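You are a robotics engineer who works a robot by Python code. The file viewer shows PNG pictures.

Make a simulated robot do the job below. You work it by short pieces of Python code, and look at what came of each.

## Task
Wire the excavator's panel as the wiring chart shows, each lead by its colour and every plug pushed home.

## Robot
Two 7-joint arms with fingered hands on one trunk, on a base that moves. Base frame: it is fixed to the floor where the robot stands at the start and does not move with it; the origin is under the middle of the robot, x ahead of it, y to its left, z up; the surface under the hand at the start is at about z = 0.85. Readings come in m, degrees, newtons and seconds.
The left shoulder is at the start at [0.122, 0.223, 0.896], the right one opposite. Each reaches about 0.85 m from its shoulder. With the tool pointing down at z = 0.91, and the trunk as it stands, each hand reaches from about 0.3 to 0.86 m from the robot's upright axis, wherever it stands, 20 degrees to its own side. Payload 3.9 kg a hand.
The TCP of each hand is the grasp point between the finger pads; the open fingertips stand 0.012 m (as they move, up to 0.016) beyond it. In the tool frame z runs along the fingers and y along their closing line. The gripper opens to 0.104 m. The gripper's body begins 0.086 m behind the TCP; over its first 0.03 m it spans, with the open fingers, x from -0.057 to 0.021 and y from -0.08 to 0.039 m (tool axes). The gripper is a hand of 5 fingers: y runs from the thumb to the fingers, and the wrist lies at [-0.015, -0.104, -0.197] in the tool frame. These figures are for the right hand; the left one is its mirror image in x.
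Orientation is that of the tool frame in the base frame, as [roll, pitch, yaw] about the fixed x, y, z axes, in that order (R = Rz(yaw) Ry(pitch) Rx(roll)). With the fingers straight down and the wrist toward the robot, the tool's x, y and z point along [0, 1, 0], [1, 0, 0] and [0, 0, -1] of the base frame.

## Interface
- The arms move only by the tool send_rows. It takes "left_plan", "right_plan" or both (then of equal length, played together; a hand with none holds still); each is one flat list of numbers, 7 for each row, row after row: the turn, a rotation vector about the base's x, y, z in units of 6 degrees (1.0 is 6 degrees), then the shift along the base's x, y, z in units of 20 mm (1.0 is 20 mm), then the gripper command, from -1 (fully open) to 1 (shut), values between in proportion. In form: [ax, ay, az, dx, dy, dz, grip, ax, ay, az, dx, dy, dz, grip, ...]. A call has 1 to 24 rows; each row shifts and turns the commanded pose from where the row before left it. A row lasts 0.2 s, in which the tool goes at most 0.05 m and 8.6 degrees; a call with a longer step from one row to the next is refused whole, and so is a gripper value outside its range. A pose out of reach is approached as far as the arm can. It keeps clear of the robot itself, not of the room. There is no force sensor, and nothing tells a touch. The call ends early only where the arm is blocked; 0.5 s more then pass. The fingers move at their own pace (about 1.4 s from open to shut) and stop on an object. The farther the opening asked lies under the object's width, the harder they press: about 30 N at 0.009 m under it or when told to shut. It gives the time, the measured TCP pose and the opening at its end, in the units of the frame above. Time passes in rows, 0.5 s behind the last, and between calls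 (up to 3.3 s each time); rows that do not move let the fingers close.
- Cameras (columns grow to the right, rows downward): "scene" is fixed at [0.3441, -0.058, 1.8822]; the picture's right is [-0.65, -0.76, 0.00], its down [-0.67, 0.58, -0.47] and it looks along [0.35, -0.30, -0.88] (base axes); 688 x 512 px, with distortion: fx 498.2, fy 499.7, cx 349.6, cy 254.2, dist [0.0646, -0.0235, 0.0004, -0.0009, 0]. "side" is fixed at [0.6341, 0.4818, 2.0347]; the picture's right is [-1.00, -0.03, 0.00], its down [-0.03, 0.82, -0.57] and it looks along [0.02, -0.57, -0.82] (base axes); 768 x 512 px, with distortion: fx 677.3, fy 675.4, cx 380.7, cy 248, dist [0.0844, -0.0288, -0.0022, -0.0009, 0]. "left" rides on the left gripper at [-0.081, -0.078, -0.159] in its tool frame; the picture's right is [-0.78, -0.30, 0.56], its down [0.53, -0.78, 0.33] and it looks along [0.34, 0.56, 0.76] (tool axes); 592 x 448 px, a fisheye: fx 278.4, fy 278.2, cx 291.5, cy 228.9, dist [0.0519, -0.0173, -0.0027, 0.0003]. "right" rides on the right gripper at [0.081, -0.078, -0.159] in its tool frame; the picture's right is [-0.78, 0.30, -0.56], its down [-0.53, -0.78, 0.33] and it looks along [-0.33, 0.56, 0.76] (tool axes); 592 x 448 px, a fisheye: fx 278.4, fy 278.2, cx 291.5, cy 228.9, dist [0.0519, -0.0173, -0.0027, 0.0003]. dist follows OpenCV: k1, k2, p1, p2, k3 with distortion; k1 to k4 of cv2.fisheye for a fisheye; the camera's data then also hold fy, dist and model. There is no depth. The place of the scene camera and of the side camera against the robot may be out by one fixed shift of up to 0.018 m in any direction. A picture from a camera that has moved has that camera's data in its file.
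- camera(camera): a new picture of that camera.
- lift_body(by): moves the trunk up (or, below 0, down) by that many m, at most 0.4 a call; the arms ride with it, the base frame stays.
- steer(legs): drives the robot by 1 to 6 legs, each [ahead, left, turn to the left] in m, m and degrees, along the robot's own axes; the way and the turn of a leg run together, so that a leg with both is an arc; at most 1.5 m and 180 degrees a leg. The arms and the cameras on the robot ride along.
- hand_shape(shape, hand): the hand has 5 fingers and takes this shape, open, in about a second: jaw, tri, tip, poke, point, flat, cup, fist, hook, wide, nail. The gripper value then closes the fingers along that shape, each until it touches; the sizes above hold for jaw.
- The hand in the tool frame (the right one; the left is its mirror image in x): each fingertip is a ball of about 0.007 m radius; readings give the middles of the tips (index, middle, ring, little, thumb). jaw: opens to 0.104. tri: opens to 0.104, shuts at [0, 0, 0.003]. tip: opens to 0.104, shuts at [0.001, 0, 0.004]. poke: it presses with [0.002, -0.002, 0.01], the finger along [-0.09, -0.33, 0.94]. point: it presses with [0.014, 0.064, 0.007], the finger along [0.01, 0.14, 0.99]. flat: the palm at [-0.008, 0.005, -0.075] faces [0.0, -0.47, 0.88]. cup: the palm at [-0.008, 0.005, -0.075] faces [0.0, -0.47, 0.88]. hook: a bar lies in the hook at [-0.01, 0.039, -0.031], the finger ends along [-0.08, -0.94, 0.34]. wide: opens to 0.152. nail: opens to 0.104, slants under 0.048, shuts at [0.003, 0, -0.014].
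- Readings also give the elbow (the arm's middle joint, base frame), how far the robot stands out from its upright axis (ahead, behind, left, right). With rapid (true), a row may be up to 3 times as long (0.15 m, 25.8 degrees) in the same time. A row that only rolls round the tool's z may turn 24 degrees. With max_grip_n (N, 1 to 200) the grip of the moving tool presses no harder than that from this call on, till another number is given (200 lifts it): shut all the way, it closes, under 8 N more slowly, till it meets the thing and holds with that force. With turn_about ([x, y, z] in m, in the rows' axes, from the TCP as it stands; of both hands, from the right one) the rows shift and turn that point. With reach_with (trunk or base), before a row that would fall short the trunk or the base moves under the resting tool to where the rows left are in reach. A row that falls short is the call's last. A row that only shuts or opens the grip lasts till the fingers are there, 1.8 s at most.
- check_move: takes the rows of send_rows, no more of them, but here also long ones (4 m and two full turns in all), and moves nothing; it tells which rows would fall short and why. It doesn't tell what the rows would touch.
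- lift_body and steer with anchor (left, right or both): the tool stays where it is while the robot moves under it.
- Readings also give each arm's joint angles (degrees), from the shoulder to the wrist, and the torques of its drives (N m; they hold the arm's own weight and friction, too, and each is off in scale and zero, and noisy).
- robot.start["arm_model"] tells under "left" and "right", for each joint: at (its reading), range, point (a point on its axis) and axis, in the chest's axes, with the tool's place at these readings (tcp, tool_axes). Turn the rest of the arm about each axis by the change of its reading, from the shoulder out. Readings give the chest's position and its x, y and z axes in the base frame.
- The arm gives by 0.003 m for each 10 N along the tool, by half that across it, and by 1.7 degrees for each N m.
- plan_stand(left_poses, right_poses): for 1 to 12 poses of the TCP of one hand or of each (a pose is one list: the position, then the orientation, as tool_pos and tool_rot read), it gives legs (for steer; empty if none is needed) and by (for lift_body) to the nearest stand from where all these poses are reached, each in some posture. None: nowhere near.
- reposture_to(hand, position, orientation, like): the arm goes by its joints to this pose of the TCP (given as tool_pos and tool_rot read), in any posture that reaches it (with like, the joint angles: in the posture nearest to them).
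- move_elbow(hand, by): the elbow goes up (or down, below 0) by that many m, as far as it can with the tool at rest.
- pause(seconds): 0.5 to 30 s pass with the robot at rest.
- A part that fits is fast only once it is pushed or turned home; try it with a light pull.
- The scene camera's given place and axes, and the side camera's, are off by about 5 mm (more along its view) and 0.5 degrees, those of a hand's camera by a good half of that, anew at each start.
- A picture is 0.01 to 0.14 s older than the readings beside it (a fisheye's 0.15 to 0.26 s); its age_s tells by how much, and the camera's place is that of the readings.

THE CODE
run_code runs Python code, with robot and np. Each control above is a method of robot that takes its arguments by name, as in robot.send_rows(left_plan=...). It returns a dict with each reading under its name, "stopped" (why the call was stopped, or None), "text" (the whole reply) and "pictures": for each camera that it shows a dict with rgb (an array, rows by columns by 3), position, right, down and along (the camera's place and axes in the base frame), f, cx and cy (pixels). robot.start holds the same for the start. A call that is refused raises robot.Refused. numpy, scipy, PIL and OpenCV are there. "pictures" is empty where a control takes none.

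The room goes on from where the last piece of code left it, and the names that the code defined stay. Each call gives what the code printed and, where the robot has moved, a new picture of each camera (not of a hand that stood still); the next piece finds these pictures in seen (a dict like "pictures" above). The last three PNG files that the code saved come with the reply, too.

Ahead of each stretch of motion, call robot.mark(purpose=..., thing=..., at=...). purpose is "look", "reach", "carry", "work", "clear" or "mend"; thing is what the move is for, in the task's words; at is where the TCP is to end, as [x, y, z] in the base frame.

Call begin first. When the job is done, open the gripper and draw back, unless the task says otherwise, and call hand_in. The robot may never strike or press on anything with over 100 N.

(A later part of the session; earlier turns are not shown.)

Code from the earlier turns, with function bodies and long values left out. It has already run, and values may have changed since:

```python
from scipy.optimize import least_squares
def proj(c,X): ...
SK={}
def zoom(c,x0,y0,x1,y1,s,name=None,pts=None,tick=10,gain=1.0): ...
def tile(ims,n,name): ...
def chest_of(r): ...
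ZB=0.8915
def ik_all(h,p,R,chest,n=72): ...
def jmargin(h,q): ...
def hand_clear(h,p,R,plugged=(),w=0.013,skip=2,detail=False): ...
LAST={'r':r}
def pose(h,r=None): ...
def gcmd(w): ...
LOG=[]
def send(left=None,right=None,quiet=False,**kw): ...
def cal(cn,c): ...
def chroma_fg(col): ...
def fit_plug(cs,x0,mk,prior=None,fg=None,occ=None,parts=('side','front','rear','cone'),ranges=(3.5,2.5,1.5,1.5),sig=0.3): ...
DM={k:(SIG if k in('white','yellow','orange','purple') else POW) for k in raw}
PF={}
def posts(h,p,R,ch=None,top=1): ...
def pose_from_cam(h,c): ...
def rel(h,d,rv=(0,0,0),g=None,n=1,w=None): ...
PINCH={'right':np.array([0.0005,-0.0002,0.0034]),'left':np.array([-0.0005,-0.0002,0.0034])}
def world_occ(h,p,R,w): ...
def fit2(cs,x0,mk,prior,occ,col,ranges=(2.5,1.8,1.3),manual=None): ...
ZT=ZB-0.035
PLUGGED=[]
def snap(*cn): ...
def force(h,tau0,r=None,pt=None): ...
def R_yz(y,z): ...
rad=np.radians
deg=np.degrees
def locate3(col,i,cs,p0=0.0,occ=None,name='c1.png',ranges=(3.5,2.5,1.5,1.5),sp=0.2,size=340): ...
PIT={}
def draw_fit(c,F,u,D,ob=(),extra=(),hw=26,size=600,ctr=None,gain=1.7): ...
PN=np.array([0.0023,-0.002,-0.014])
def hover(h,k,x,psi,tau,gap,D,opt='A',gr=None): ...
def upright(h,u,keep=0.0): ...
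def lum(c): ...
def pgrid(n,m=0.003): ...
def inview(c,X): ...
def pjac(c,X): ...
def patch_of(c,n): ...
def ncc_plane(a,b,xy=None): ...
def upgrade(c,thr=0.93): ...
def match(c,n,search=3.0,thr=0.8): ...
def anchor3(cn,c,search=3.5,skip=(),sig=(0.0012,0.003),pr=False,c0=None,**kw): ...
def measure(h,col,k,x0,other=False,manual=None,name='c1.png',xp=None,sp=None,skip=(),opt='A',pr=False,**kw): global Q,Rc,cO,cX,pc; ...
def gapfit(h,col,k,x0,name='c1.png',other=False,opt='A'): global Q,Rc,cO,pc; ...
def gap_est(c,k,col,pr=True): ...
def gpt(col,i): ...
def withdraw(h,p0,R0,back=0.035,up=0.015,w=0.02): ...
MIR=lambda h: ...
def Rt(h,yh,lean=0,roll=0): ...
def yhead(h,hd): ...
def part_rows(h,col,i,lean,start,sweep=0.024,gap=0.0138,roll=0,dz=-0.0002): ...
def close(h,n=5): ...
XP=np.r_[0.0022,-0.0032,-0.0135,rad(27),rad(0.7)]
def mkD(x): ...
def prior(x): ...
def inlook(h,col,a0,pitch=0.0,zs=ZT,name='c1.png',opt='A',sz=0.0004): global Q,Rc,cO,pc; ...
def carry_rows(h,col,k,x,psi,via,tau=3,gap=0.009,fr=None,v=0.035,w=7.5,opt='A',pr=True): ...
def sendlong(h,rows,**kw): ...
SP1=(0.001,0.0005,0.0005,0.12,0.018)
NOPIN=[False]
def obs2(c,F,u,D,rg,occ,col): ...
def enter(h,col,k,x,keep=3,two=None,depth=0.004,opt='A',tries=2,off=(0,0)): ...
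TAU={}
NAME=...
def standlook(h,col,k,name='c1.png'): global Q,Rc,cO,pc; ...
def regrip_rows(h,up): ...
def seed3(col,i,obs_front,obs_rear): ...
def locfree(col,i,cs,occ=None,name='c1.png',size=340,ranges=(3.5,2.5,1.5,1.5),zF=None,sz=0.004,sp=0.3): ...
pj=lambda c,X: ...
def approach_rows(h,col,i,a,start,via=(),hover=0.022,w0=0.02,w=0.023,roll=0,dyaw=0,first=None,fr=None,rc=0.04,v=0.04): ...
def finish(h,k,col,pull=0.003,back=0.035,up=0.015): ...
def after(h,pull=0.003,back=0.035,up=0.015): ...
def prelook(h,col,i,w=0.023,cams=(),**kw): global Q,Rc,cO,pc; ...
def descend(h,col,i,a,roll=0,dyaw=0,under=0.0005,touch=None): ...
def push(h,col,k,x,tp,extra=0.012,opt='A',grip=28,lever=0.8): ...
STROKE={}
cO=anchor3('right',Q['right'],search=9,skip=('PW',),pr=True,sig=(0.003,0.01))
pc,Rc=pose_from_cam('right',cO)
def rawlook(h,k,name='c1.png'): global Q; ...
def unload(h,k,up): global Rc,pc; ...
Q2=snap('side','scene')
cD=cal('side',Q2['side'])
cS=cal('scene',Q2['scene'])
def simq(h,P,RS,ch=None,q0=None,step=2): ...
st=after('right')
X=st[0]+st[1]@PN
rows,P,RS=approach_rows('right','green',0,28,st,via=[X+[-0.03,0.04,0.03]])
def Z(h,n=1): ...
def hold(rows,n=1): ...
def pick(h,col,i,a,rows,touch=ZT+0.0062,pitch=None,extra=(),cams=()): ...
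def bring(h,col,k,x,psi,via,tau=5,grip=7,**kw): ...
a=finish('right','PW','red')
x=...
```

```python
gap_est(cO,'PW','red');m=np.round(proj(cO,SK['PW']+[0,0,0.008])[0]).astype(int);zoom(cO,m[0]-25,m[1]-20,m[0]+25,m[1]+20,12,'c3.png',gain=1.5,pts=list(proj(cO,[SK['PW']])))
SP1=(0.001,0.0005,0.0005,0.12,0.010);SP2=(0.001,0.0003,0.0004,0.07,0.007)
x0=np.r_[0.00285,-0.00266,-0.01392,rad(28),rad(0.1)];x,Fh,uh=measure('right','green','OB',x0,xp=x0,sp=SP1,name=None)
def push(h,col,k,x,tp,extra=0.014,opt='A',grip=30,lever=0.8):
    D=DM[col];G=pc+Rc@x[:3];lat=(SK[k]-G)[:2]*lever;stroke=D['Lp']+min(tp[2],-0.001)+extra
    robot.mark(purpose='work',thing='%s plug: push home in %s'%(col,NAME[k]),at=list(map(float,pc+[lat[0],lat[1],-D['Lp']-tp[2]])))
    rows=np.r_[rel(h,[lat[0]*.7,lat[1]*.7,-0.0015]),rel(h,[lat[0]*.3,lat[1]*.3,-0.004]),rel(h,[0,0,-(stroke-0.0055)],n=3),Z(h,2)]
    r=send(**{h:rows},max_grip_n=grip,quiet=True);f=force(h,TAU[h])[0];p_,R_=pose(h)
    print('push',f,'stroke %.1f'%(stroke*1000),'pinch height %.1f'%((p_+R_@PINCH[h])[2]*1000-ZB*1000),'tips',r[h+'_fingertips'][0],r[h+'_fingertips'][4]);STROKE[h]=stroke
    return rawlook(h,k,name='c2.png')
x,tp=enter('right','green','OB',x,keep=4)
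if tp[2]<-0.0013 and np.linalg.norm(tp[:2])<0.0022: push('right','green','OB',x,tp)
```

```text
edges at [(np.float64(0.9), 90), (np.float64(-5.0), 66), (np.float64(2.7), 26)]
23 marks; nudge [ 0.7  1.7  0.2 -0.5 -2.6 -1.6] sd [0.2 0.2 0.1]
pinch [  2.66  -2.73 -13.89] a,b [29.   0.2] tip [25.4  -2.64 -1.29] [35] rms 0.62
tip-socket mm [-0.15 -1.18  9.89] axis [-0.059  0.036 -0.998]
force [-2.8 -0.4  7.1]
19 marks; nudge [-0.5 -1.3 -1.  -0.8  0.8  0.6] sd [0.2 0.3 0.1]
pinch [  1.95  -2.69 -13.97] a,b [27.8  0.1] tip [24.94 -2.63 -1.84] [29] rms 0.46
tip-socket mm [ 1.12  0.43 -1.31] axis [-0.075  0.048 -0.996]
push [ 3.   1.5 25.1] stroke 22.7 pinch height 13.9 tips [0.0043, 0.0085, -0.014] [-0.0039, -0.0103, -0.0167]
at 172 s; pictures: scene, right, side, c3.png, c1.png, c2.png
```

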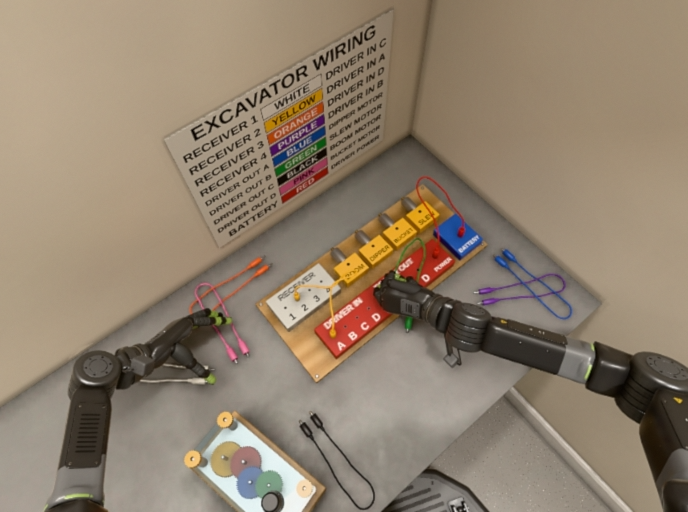

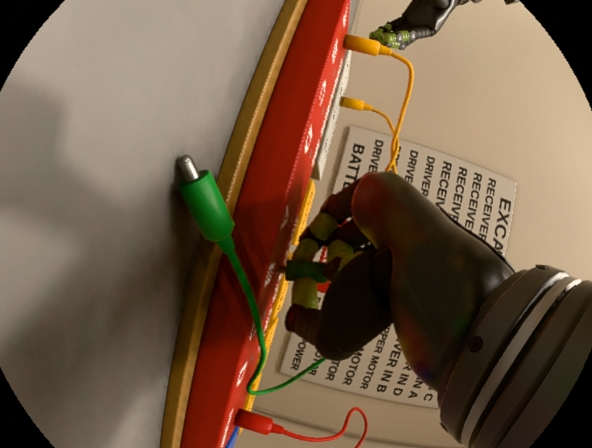

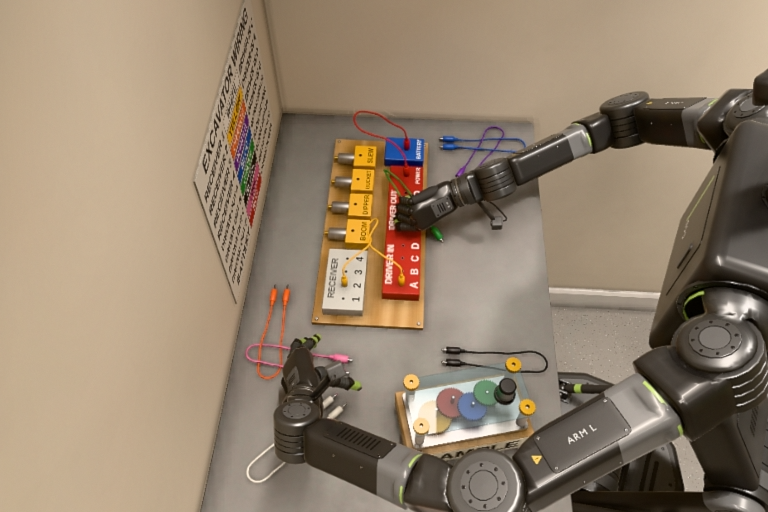

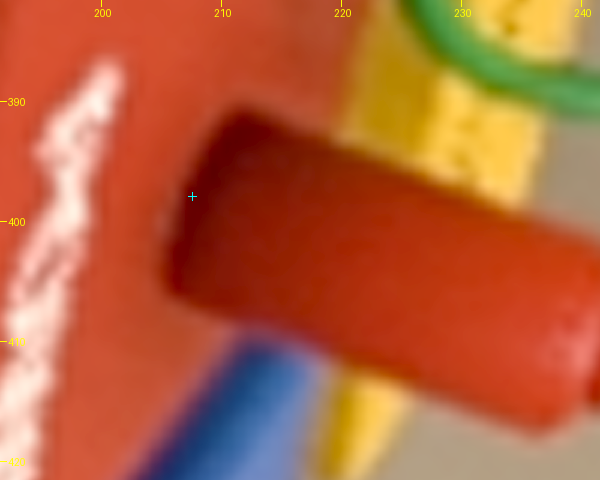

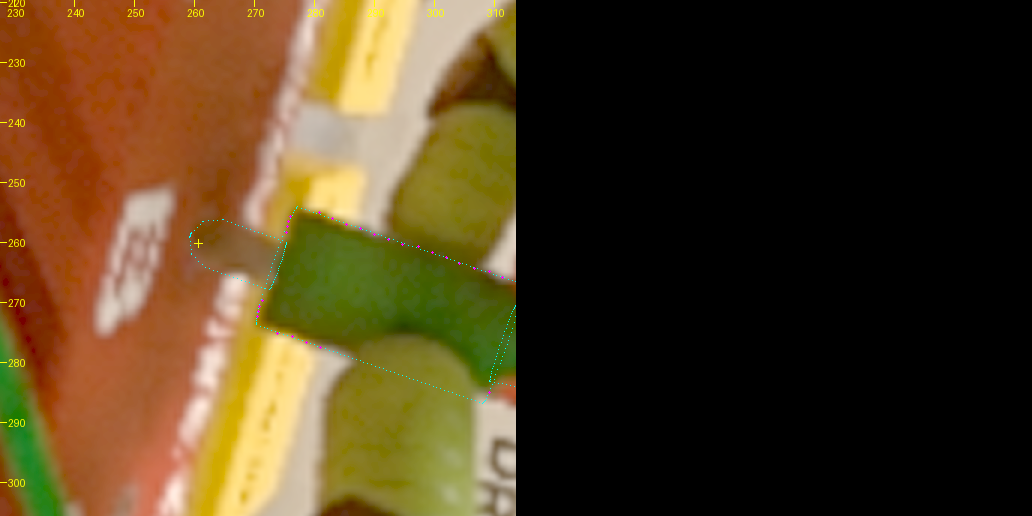

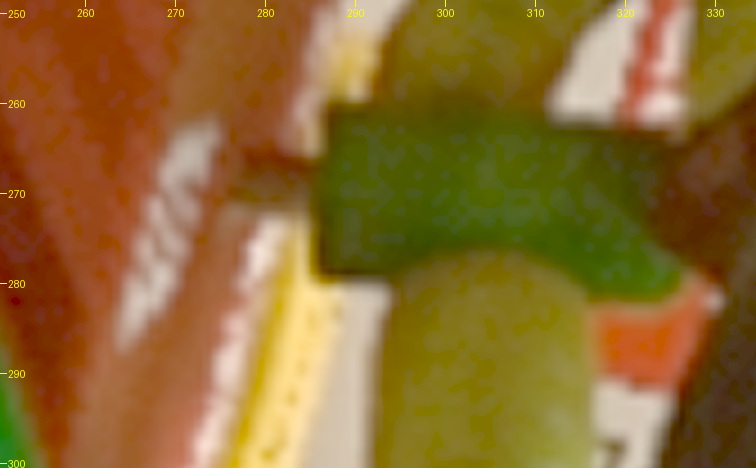

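```python
robot.mark(purpose='mend',thing='green plug canted in DRIVER OUT B: ease off',at=list(map(float,pose('right')[0]+[0,0,0.004])))
r=send(right=np.r_[rel('right',[0,0,0.0125],n=3),Z('right')],max_grip_n=12);print(force('right',TAU['right']))
g,G,im=standlook('right','green','OB')
```

```text
t 172.8 stopped: None chest [0.1075, -0.0887, 1.2556] base [0.1294, -0.1003, -22.7]
right [0.629, -0.4056, 0.8969] [-179.7, 57.2, 145.5] open 0.004 
   q [42.0, 34.1, -66.2, 94.0, 7.8, -30.9, -19.3] elbow [0.1718, -0.5418, 1.0507] 
   tips [0.0078, 0.0094, -0.0115] [-0.0012, -0.011, -0.0159] tau [8.33, 4.2, 1.62, 2.38, 0.67, -1.17, 0.15]
(array([6.2, 1.5, 8.6]), array([-0.85, -1.13,  0.82,  0.18,  0.28, -0.51, -0.08]))
edges at [(np.float64(3.2), 117), (np.float64(5.3), 106), (np.float64(-1.9), 62)]
13 marks; pinch-socket [ 3.   1.9 15.3]
at 173 s; pictures: scene, side, c1.png
```

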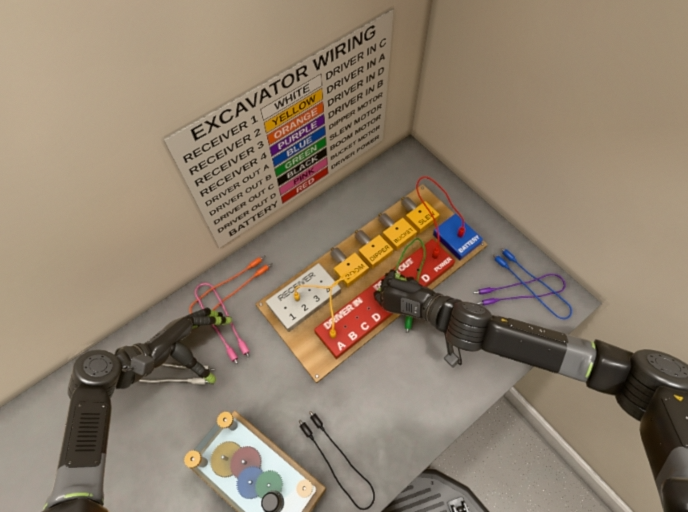

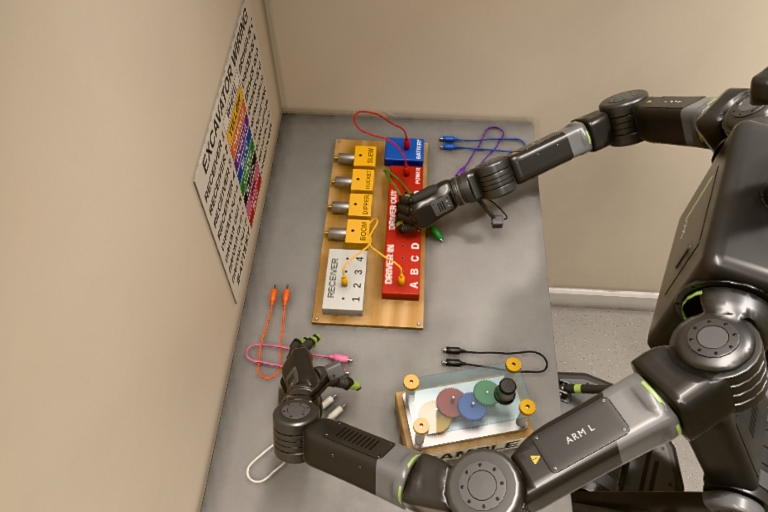

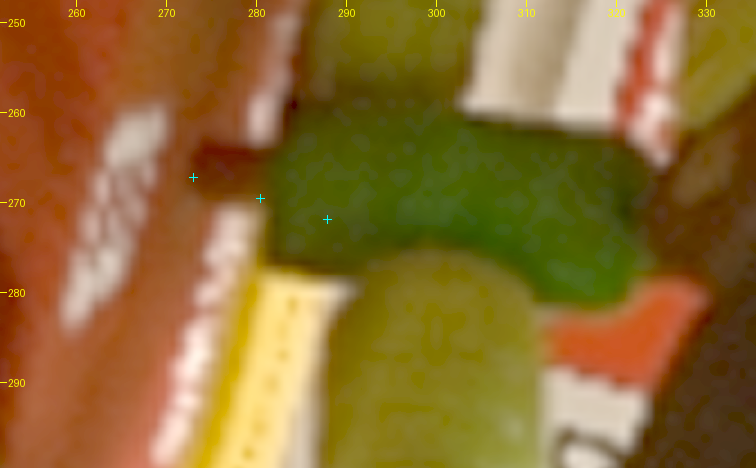

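```python
r=send(right=np.r_[rel('right',[-0.0025,-0.002,0.0035],n=2),Z('right')],max_grip_n=4);print(force('right',TAU['right']))
g,G,im=standlook('right','green','OB')
```

```text
t 173.9 stopped: None chest [0.1074, -0.0883, 1.2569] base [0.1294, -0.1003, -22.7]
right [0.6253, -0.4071, 0.8966] [-179.4, 57.0, 145.7] open 0.0046 
   q [42.2, 34.9, -67.1, 94.5, 7.5, -31.1, -18.2] elbow [0.1676, -0.5408, 1.0547] 
   tips [0.003, 0.0102, -0.0115] [0.002, -0.0136, -0.0155] tau [13.78, 3.62, 3.38, 3.74, -0.04, -0.1, 0.03]
(array([2.5, 1.3, 3.4]), array([ 0.58, -0.45, -0.04,  0.11,  0.2 , -0.3 , -0.07]))
edges at [(np.float64(5.0), 182), (np.float64(3.2), 117), (np.float64(-1.9), 69)]
14 marks; pinch-socket [-1.3 -0.3 14.5]
at 174 s; pictures: scene, right, side, c1.png
```

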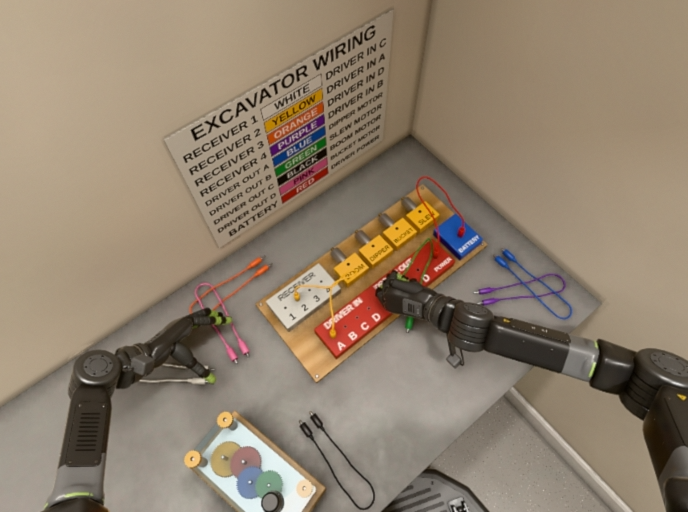

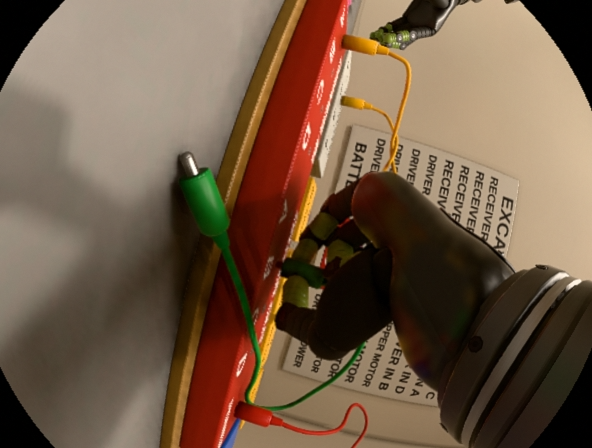

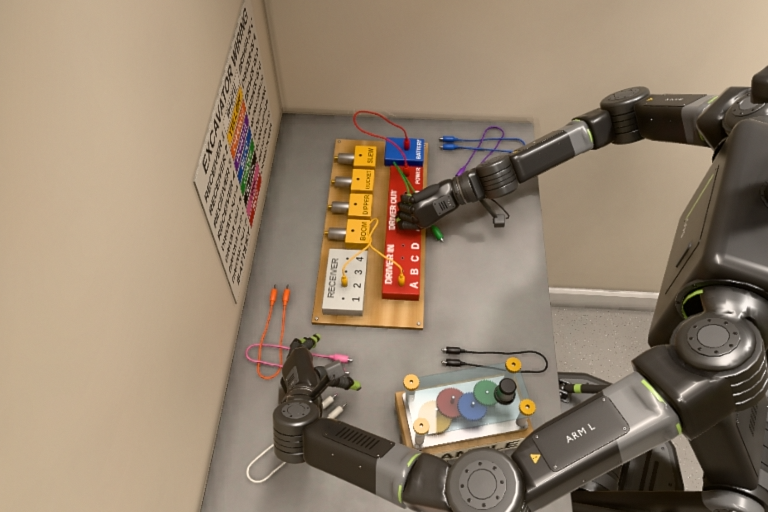

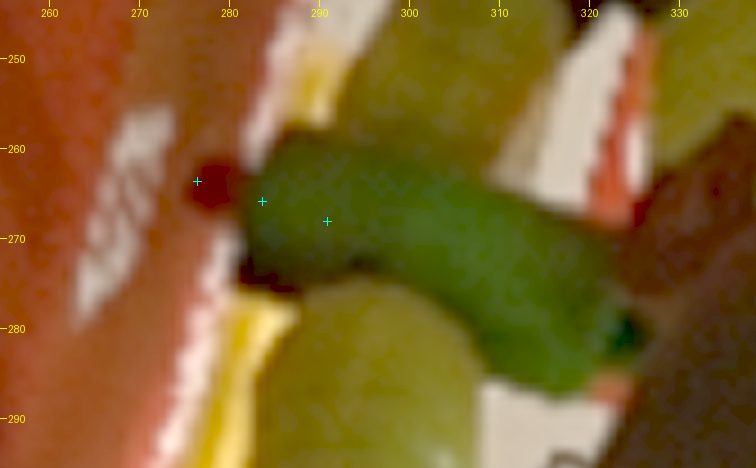

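```python
def conepress(h,col,k,up,lat=(0,0),stroke=0.017,first=0.0):
    global pc,Rc
    robot.mark(purpose='work',thing='%s plug: press home in %s'%(col,NAME[k]),at=list(map(float,pose(h)[0]+[0,0,0.015])))
    g=gcmd(0.018);rows=np.r_[rel(h,[0,0,first],g=g),rel(h,[lat[0],lat[1],up-first],g=g,n=2,w=[.6,.4]),rel(h,[0,0,0],g=1)]
    r=send(**{h:rows},max_grip_n=14,quiet=True);TAU[h]=np.array(r[h+'_joint torques']);p_,R_=pose(h);h0=(p_+R_@PINCH[h])[2]-ZB;print('on cone: opening',r[h+'_opening'],'height %.1f'%(h0*1000));a=rawlook(h,k,name=None)
    r=send(**{h:np.r_[rel(h,[0,0,-stroke],n=3),Z(h,2)]},quiet=True);print('press',force(h,TAU[h])[0],'opening',r[h+'_opening'])
    g,G,b=standlook(h,col,k,name=None);tile([a,b],2,'c2.png');return g,G,stroke-(h0-G[2])
g,G,pre=conepress('right','green','OB',0.022,(0.001,0.0003),first=0.002)
```

```text
on cone: opening 0.0045 height 39.4
press [10.1 -0.6  3.2] opening 0.0
edges at [(np.float64(-2.7), 74), (np.float64(-5.3), 31), (np.float64(3.4), 28)]
21 marks; pinch-socket [ 1.9 -0.8 24.3]
at 178 s; pictures: scene, right, side, c2.png
```

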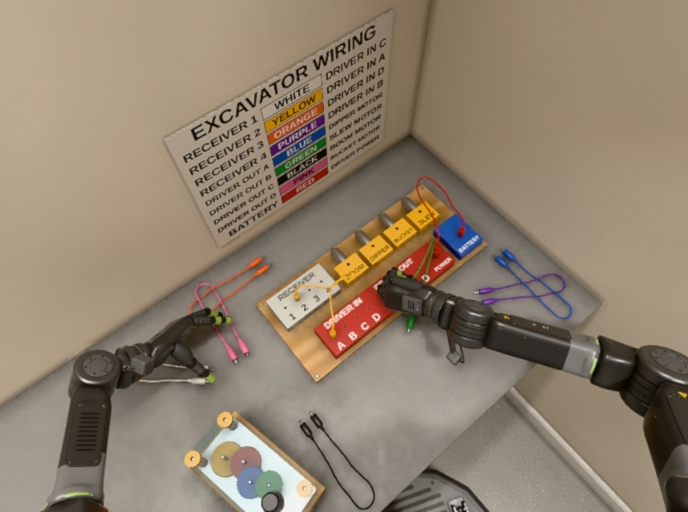

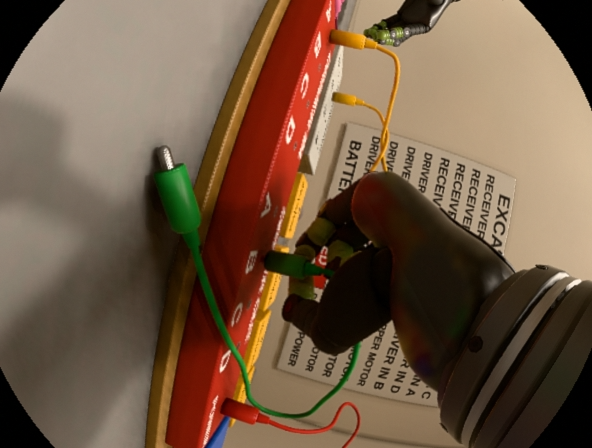

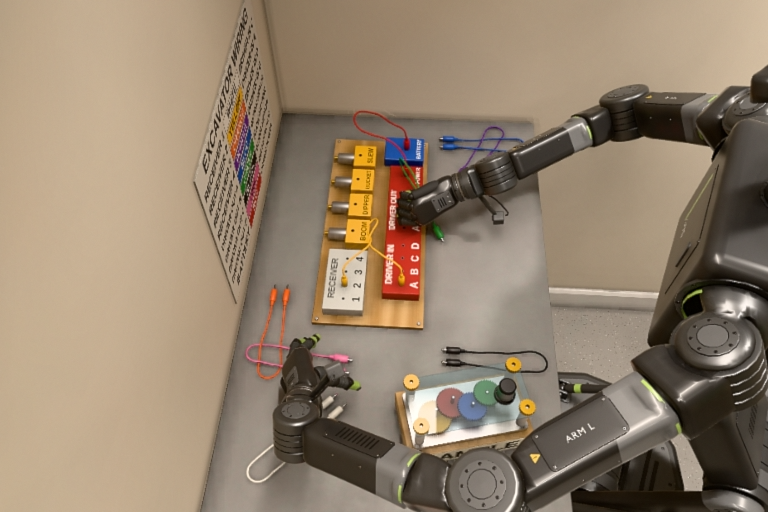

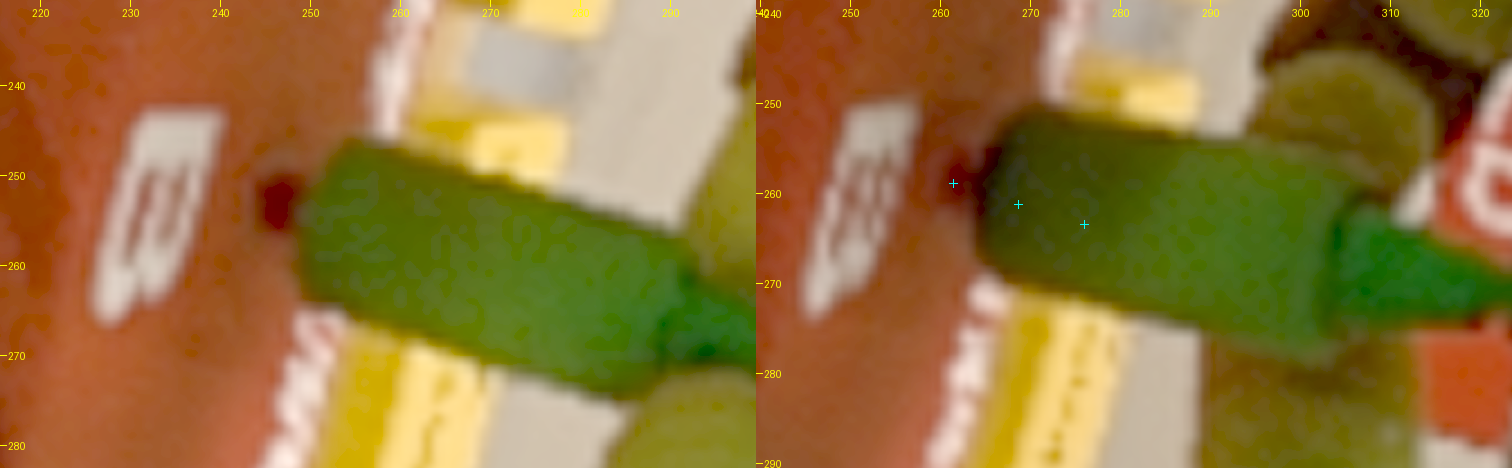

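```python
def leanfit(c,k,col,x0,occ=None,ranges=(3.5,2.5,1.5),cs=None,sd=0.003):
    """ball of the pin on the socket's axis at depth x[0]; lean x[1:3]"""
    D=DM[col]
    def mk(x):
        u=-np.array([x[1],x[2],1.]);u/=np.linalg.norm(u);return SK[k]+[x[3],x[4],-x[0]]-u*(D['Lp']-D['rp']),u,D
    x0=np.r_[x0,0,0];pri=lambda x:(x-x0)/[sd,0.3,0.3,0.0003,0.0003]
    cs=cs or [c];x,OB,s=fit_plug(cs,x0,mk,prior=pri,fg=chroma_fg(col),occ=occ,ranges=ranges)
    NOPIN[0]=True
    try: x,OB,s=fit2(cs,x[:5],mk,pri,occ,col,(1.5,1.2))
    finally: NOPIN[0]=False
    F,u,_=mk(x);print('ball depth %.1f'%(x[0]*1000),'lean',np.round(deg(np.arctan(x[1:3])),1),'shoulder height %.1f'%((F[2]-ZB)*1000),[len(o) for o in OB],'rms %.2f'%np.sqrt(np.mean(s.fun**2)))
    return x,F,u,[draw_fit(c_,F,u,D,ob,[SK[k]],hw=26,ctr=SK[k]+[0,0,0.016],size=620,gain=2.4) for c_,ob in zip(cs,OB)]
ims=[]
for x0 in((0.002,-0.3,0.2),(0.002,-0.2,0.15)):
    xl,F_,u_,im=leanfit(cO,'OB','green',x0);ims+=im
tile(ims,2,'c1.png');print('in tool: axis',Rc.T@u_,'G16',Rc.T@(F_-u_*0.016-pc),'cone end',Rc.T@(F_-u_*0.035-pc),LAST['r']['right_fingertips'])
```

```text
ball depth 1.8 lean [-1.2  3.9] shoulder height 5.4 [31] rms 1.29
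ball depth 1.9 lean [19.9  1.9] shoulder height 4.9 [32] rms 0.88
in tool: axis [ 0.932  -0.215   0.2918] G16 [ 0.0038  0.0029 -0.0084] cone end [-0.0139  0.007  -0.0139] [[0.0049, 0.0029, -0.0137], [-0.0075, -0.0021, -0.0593], [-0.0247, -0.005, -0.0659], [-0.0367, -0.0051, -0.0711], [0.0001, -0.0055, -0.0162]]
at 178 s; pictures: c1.png
```

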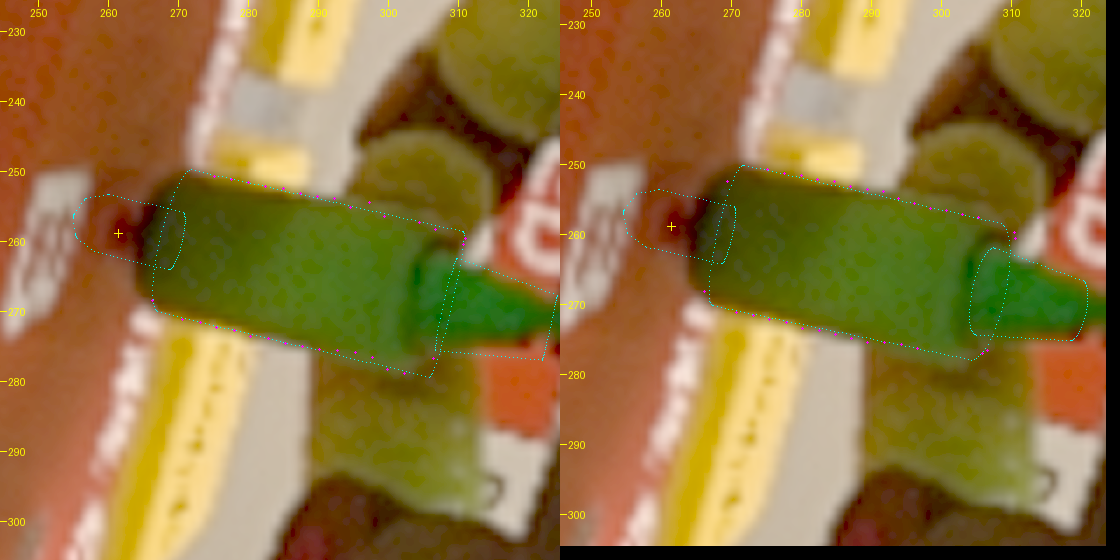

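```python
D=DM['green'];v=(cO['position']-SK['OB'])*[1,1,0];v/=np.linalg.norm(v);print(v,cO['position'])
def mkl(x):
    u=-np.array([x[1],x[2],1.]);u/=np.linalg.norm(u);return SK['OB']+[0,0,-x[0]]-u*(D['Lp']-D['rp']),u
def f(x):
    F,u=mkl(x);n=v-u*(u@v);n/=np.linalg.norm(n)
    return np.r_[proj(cO,F-u*D['L'])[0]-[306,267.3],proj(cO,F-u*D['L']+n*D['R'])[0][0]-302.3,proj(cO,F+n*D['R'])[0][0]-264.7]
s=least_squares(f,[0.002,-0.3,0.1],x_scale=[0.001,.1,.1]);print(s.x,s.fun)
xl,F_,u_,im=leanfit(cO,'OB','green',s.x,ranges=(1.5,1.2),sd=0.001);im[0].save('c1.png')
print('in tool: axis',Rc.T@u_,'G18',Rc.T@(F_-u_*0.018-pc),'world',(F_-u_*0.018-SK['OB'])*1000)
```

```text
[-0.9888  0.149   0.    ] [ 0.4391 -0.376   0.9241]
[ 0.001  -0.3255  0.1506] [ 0.3911  0.0484 -0.0961 -0.3226]
ball depth 0.6 lean [-14.2   5.7] shoulder height 6.4 [33] rms 1.21
in tool: axis [0.6709 0.0645 0.7387] G18 [ 0.0075 -0.0034 -0.0211] world [-6.149   2.9895 23.7206]
at 178 s; pictures: c1.png
```

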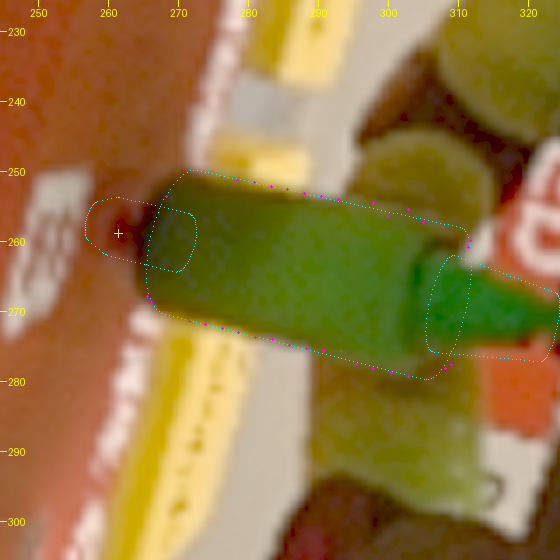

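```python
robot.mark(purpose='mend',thing='green plug leaning in DRIVER OUT B: take it by the body again',at=list(map(float,pc+[-0.008,0.004,0])))
g=gcmd(0.02)
r=send(right=np.r_[rel('right',[0,0,0],g=g),rel('right',[-0.007,0.0035,0.001],g=g,n=2),rel('right',[0,0,0],g=g)],max_grip_n=8);print(r['right_fingertips'])
Q=snap('right');cO=anchor3('right',Q['right'],skip=('OB',));pc,Rc=pose_from_cam('right',cO);print(len(cO['obs']),(pc+Rc@PN-SK['OB'])*1000)
m=np.round(proj(cO,SK['OB']+[0,0,0.018])[0]).astype(int);zoom(cO,m[0]-42,m[1]-26,m[0]+48,m[1]+26,10,'c1.png',gain=2.4,pts=list(proj(cO,[SK['OB']+[0,0,z] for z in(0,.01,.02,.03,.04)])))
```

```text
t 179.8 stopped: None chest [0.1072, -0.0887, 1.2569] base [0.1294, -0.1003, -22.7]
right [0.6186, -0.4066, 0.9034] [-179.1, 57.0, 146.0] open 0.0217 
   q [41.9, 35.7, -66.7, 97.1, 7.4, -32.9, -18.1] elbow [0.1627, -0.549, 1.0568] 
   tips [0.0036, 0.0176, -0.0138] [0.0025, -0.0182, -0.0152] tau [14.77, 2.51, 4.66, 5.04, -0.58, 0.72, 0.08]
[[0.0036, 0.0176, -0.0138], [-0.0091, -0.0034, -0.0475], [-0.0248, -0.0066, -0.0547], [-0.0364, -0.0082, -0.0621], [0.0025, -0.0182, -0.0152]]
23 [-7.076   2.1515 20.477 ]
at 180 s; pictures: scene, right, side, c1.png
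```

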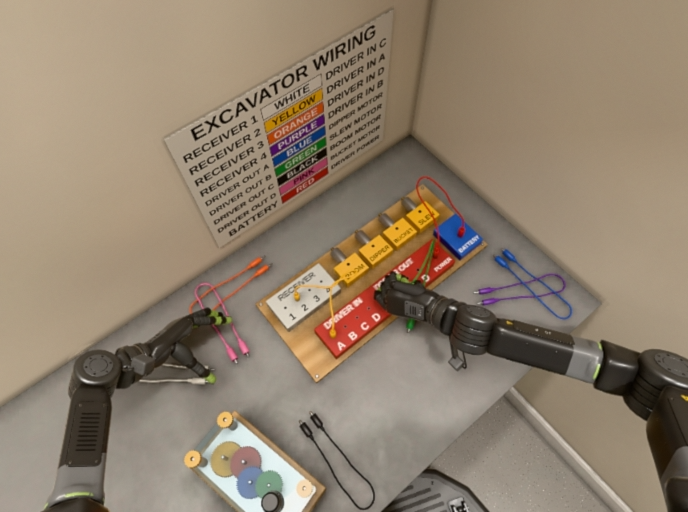

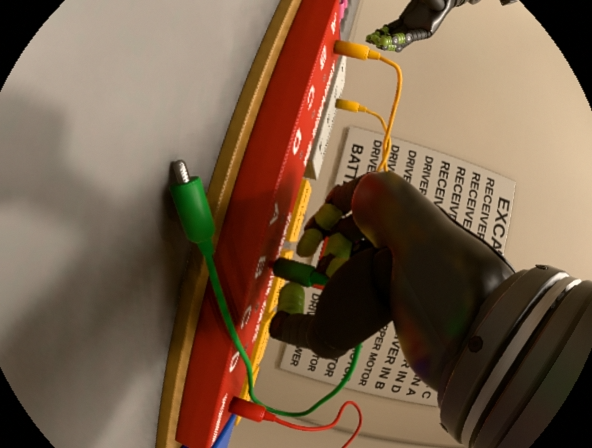

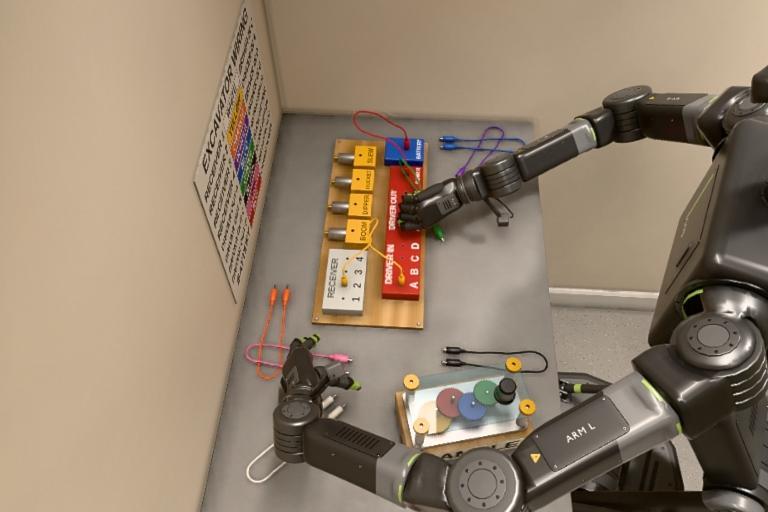

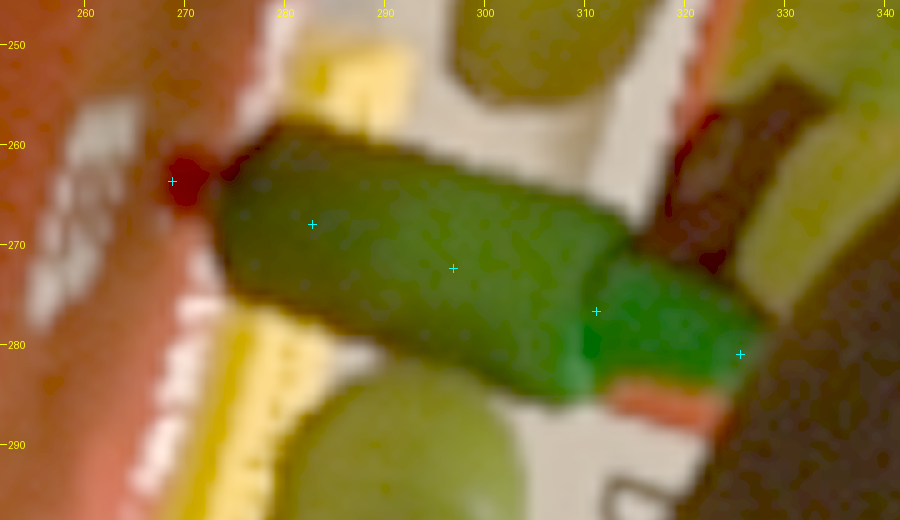

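```python
print([(r_['t'],r_['right_opening'],r_['right_fingertips'][1]) for l,rr,kw,r_ in LOG[-16::2]])
def standfit(h,col,k,name='c1.png',d0=0.002,sd=0.002):
    """plug in the hole and in the pinch: look, and fit its lean"""
    global Q,cO,pc,Rc
    Q=snap(h);cO=anchor3(h,Q[h],skip=(k,));pc,Rc=pose_from_cam(h,cO);G=pc+Rc@XP[:3]*MIR(h)[0]**0 if h=='right' else pc+Rc@(XP[:3]*MIR(h));e=G-SK[k]
    print(len(cO['obs']),'marks; pinch-socket',np.round(e*1000,1))
    xl,F,u,im=leanfit(cO,k,col,(d0,e[0]/(e[2]+d0),e[1]/(e[2]+d0)),occ=world_occ(h,pc,Rc,2*DM[col]['R']),ranges=(2.5,1.5),sd=sd)
    m=np.round(proj(cO,SK[k]+[0,0,0.016])[0]).astype(int);b=zoom(cO,m[0]-36,m[1]-26,m[0]+42,m[1]+26,9,gain=2.4,pts=list(proj(cO,[SK[k]+[0,0,z] for z in(0,.01,.02,.03)])))
    if name: tile([im[0],b],2,name)
    return xl,e
close('right',6)
r=send(right=np.r_[rel('right',[0.0065,-0.0015,0.0003],n=2),Z('right')],quiet=True);TAU['right']=np.array(r['right_joint torques'])
xl,e=standfit('right','green','OB')
```

```text
[(153.3, 0.0073, [-0.0089, -0.0027, -0.0575]), (154.8, 0.0056, [-0.0089, -0.0027, -0.0575]), (157.5, 0.0198, [-0.0088, -0.0041, -0.0471]), (163.2, 0.0219, [-0.0088, -0.0041, -0.0471]), (168.9, 0.0068, [-0.0079, -0.0029, -0.0584]), (171.5, 0.0056, [-0.0078, -0.0018, -0.0586]), (173.9, 0.0046, [-0.0078, -0.0018, -0.0586]), (178.1, 0.0, [-0.0075, -0.0021, -0.0593])]
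closed: opening 0.0083 tips [0.003, 0.0105, -0.0128] [0.0026, -0.0151, -0.0152]
22 marks; pinch-socket [-3.5  0.1 21.8]
ball depth 0.9 lean [-6.2  3.8] shoulder height 6.3 [29] rms 1.08
at 183 s; pictures: scene, right, side, c1.png
```

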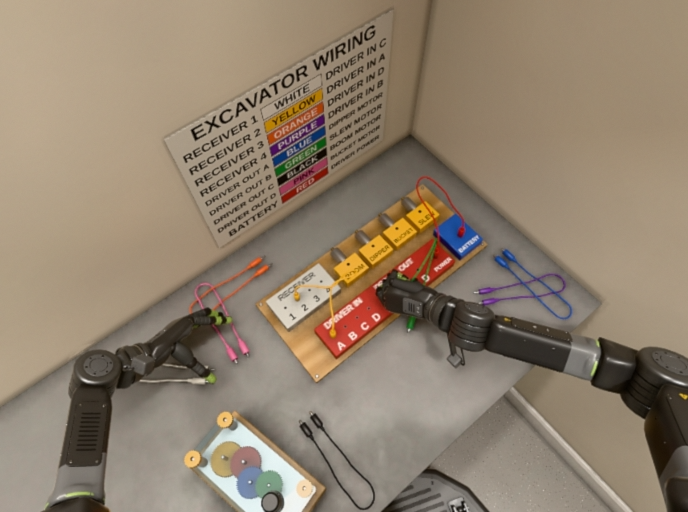

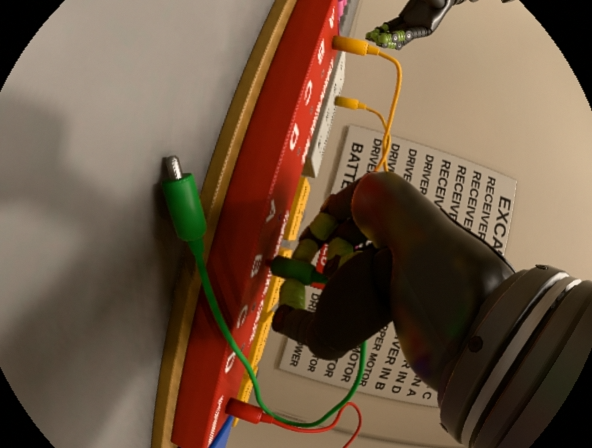

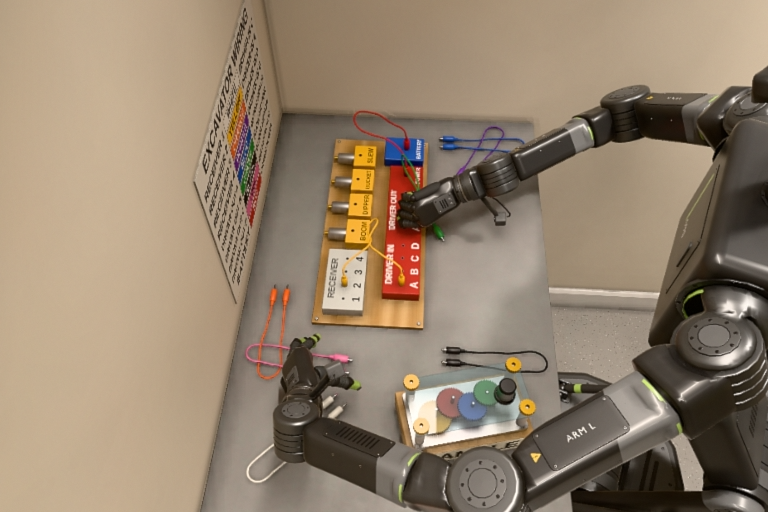

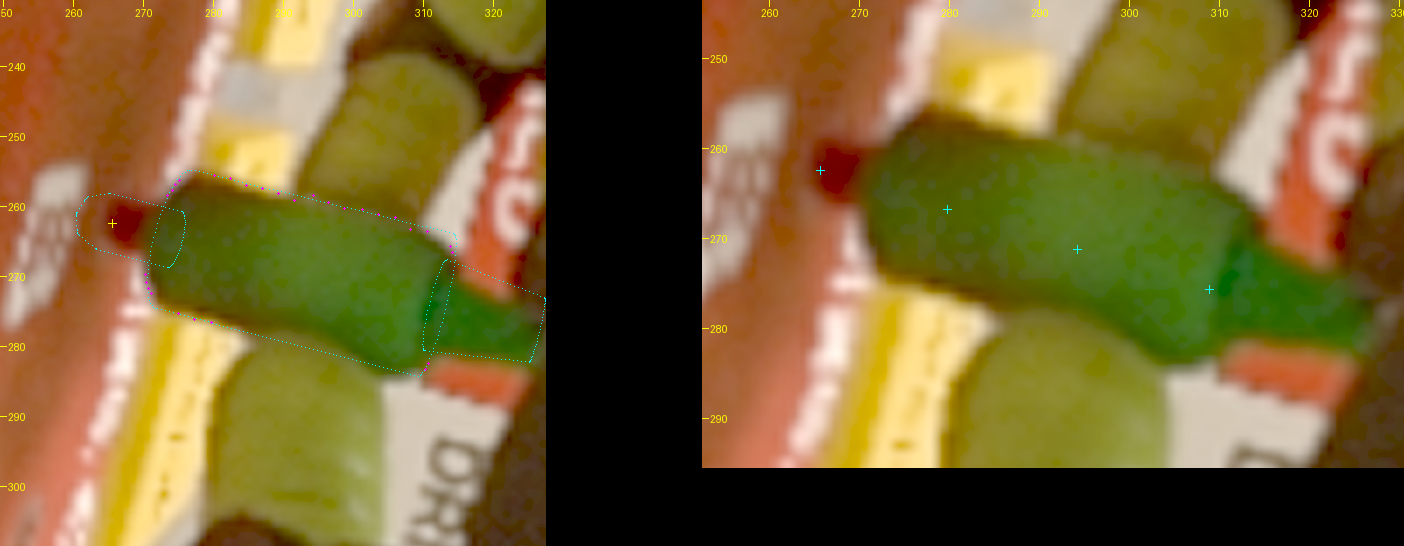

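```python
r=send(right=np.r_[rel('right',[0.0045,-0.002,0.0],n=2),Z('right')],quiet=True,max_grip_n=10);print(force('right',TAU['right']))
xl,e=standfit('right','green','OB',d0=0.0015)
```

```text
(array([ 3.1,  0. , -0.7]), array([-0.11, -0.45,  0.14,  0.1 , -0.06, -0.23, -0.01]))
19 marks; pinch-socket [ 2.  -3.2 22.3]
ball depth 1.4 lean [-2.5 -6. ] shoulder height 5.8 [16] rms 1.21
at 184 s; pictures: scene, right, side, c1.png
```

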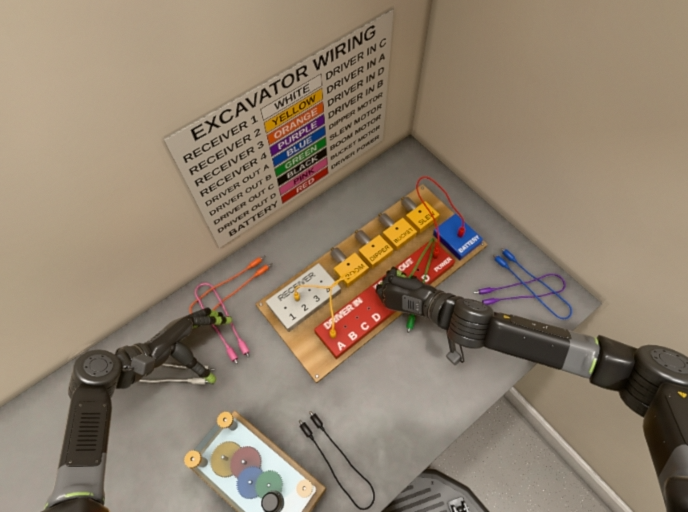

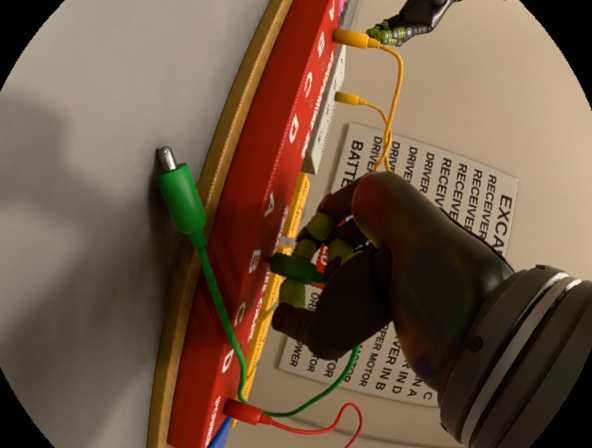

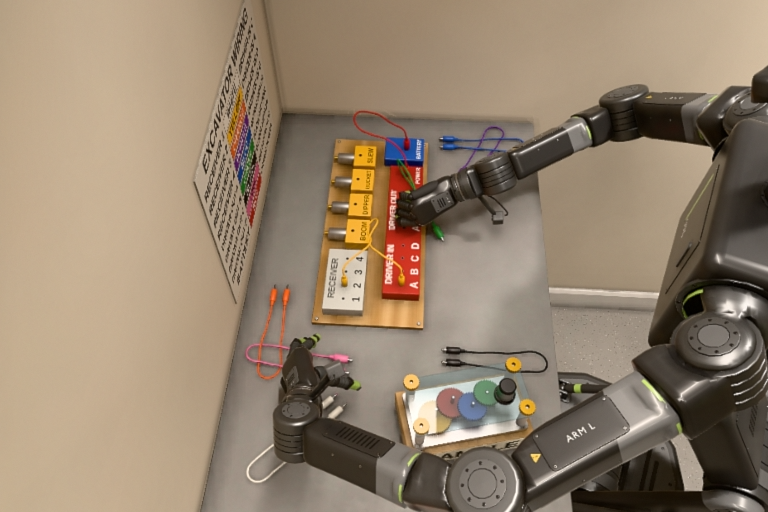

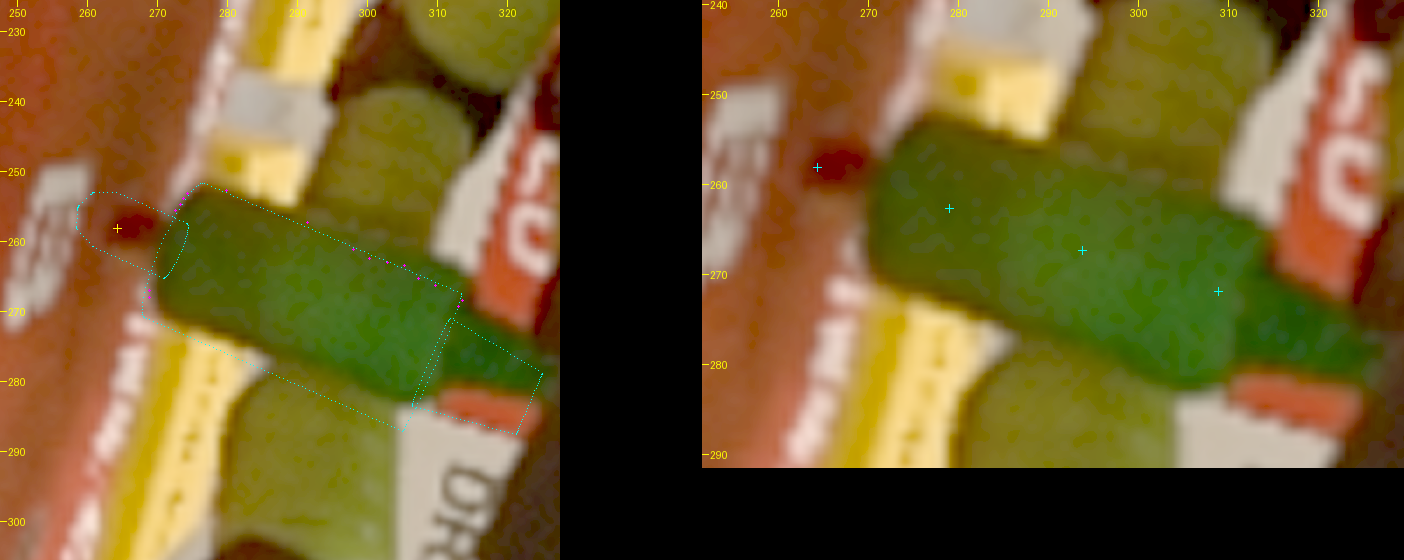

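```python
g=gcmd(0.018)
r=send(right=np.r_[rel('right',[-0.001,0.0005,0],g=g),rel('right',[-0.003,0.0015,0.001],g=g),rel('right',[0,0,0],g=g),rel('right',[0,0,0],g=1,n=2)],quiet=True,max_grip_n=8);print(r['right_opening'],r['right_fingertips']);TAU['right']=np.array(r['right_joint torques'])
xl,e=standfit('right','green','OB',d0=0.0015)
```

```text
0.0019 [[0.0036, 0.0028, -0.0155], [-0.0095, -0.0031, -0.0546], [-0.0249, -0.0075, -0.0609], [-0.0353, -0.0068, -0.0663], [0.0028, -0.0135, -0.016]]
20 marks; pinch-socket [-1.4 -0.5 21.3]
ball depth 1.2 lean [-5.4  0.5] shoulder height 6.0 [17] rms 0.81
at 187 s; pictures: scene, right, side, c1.png
```

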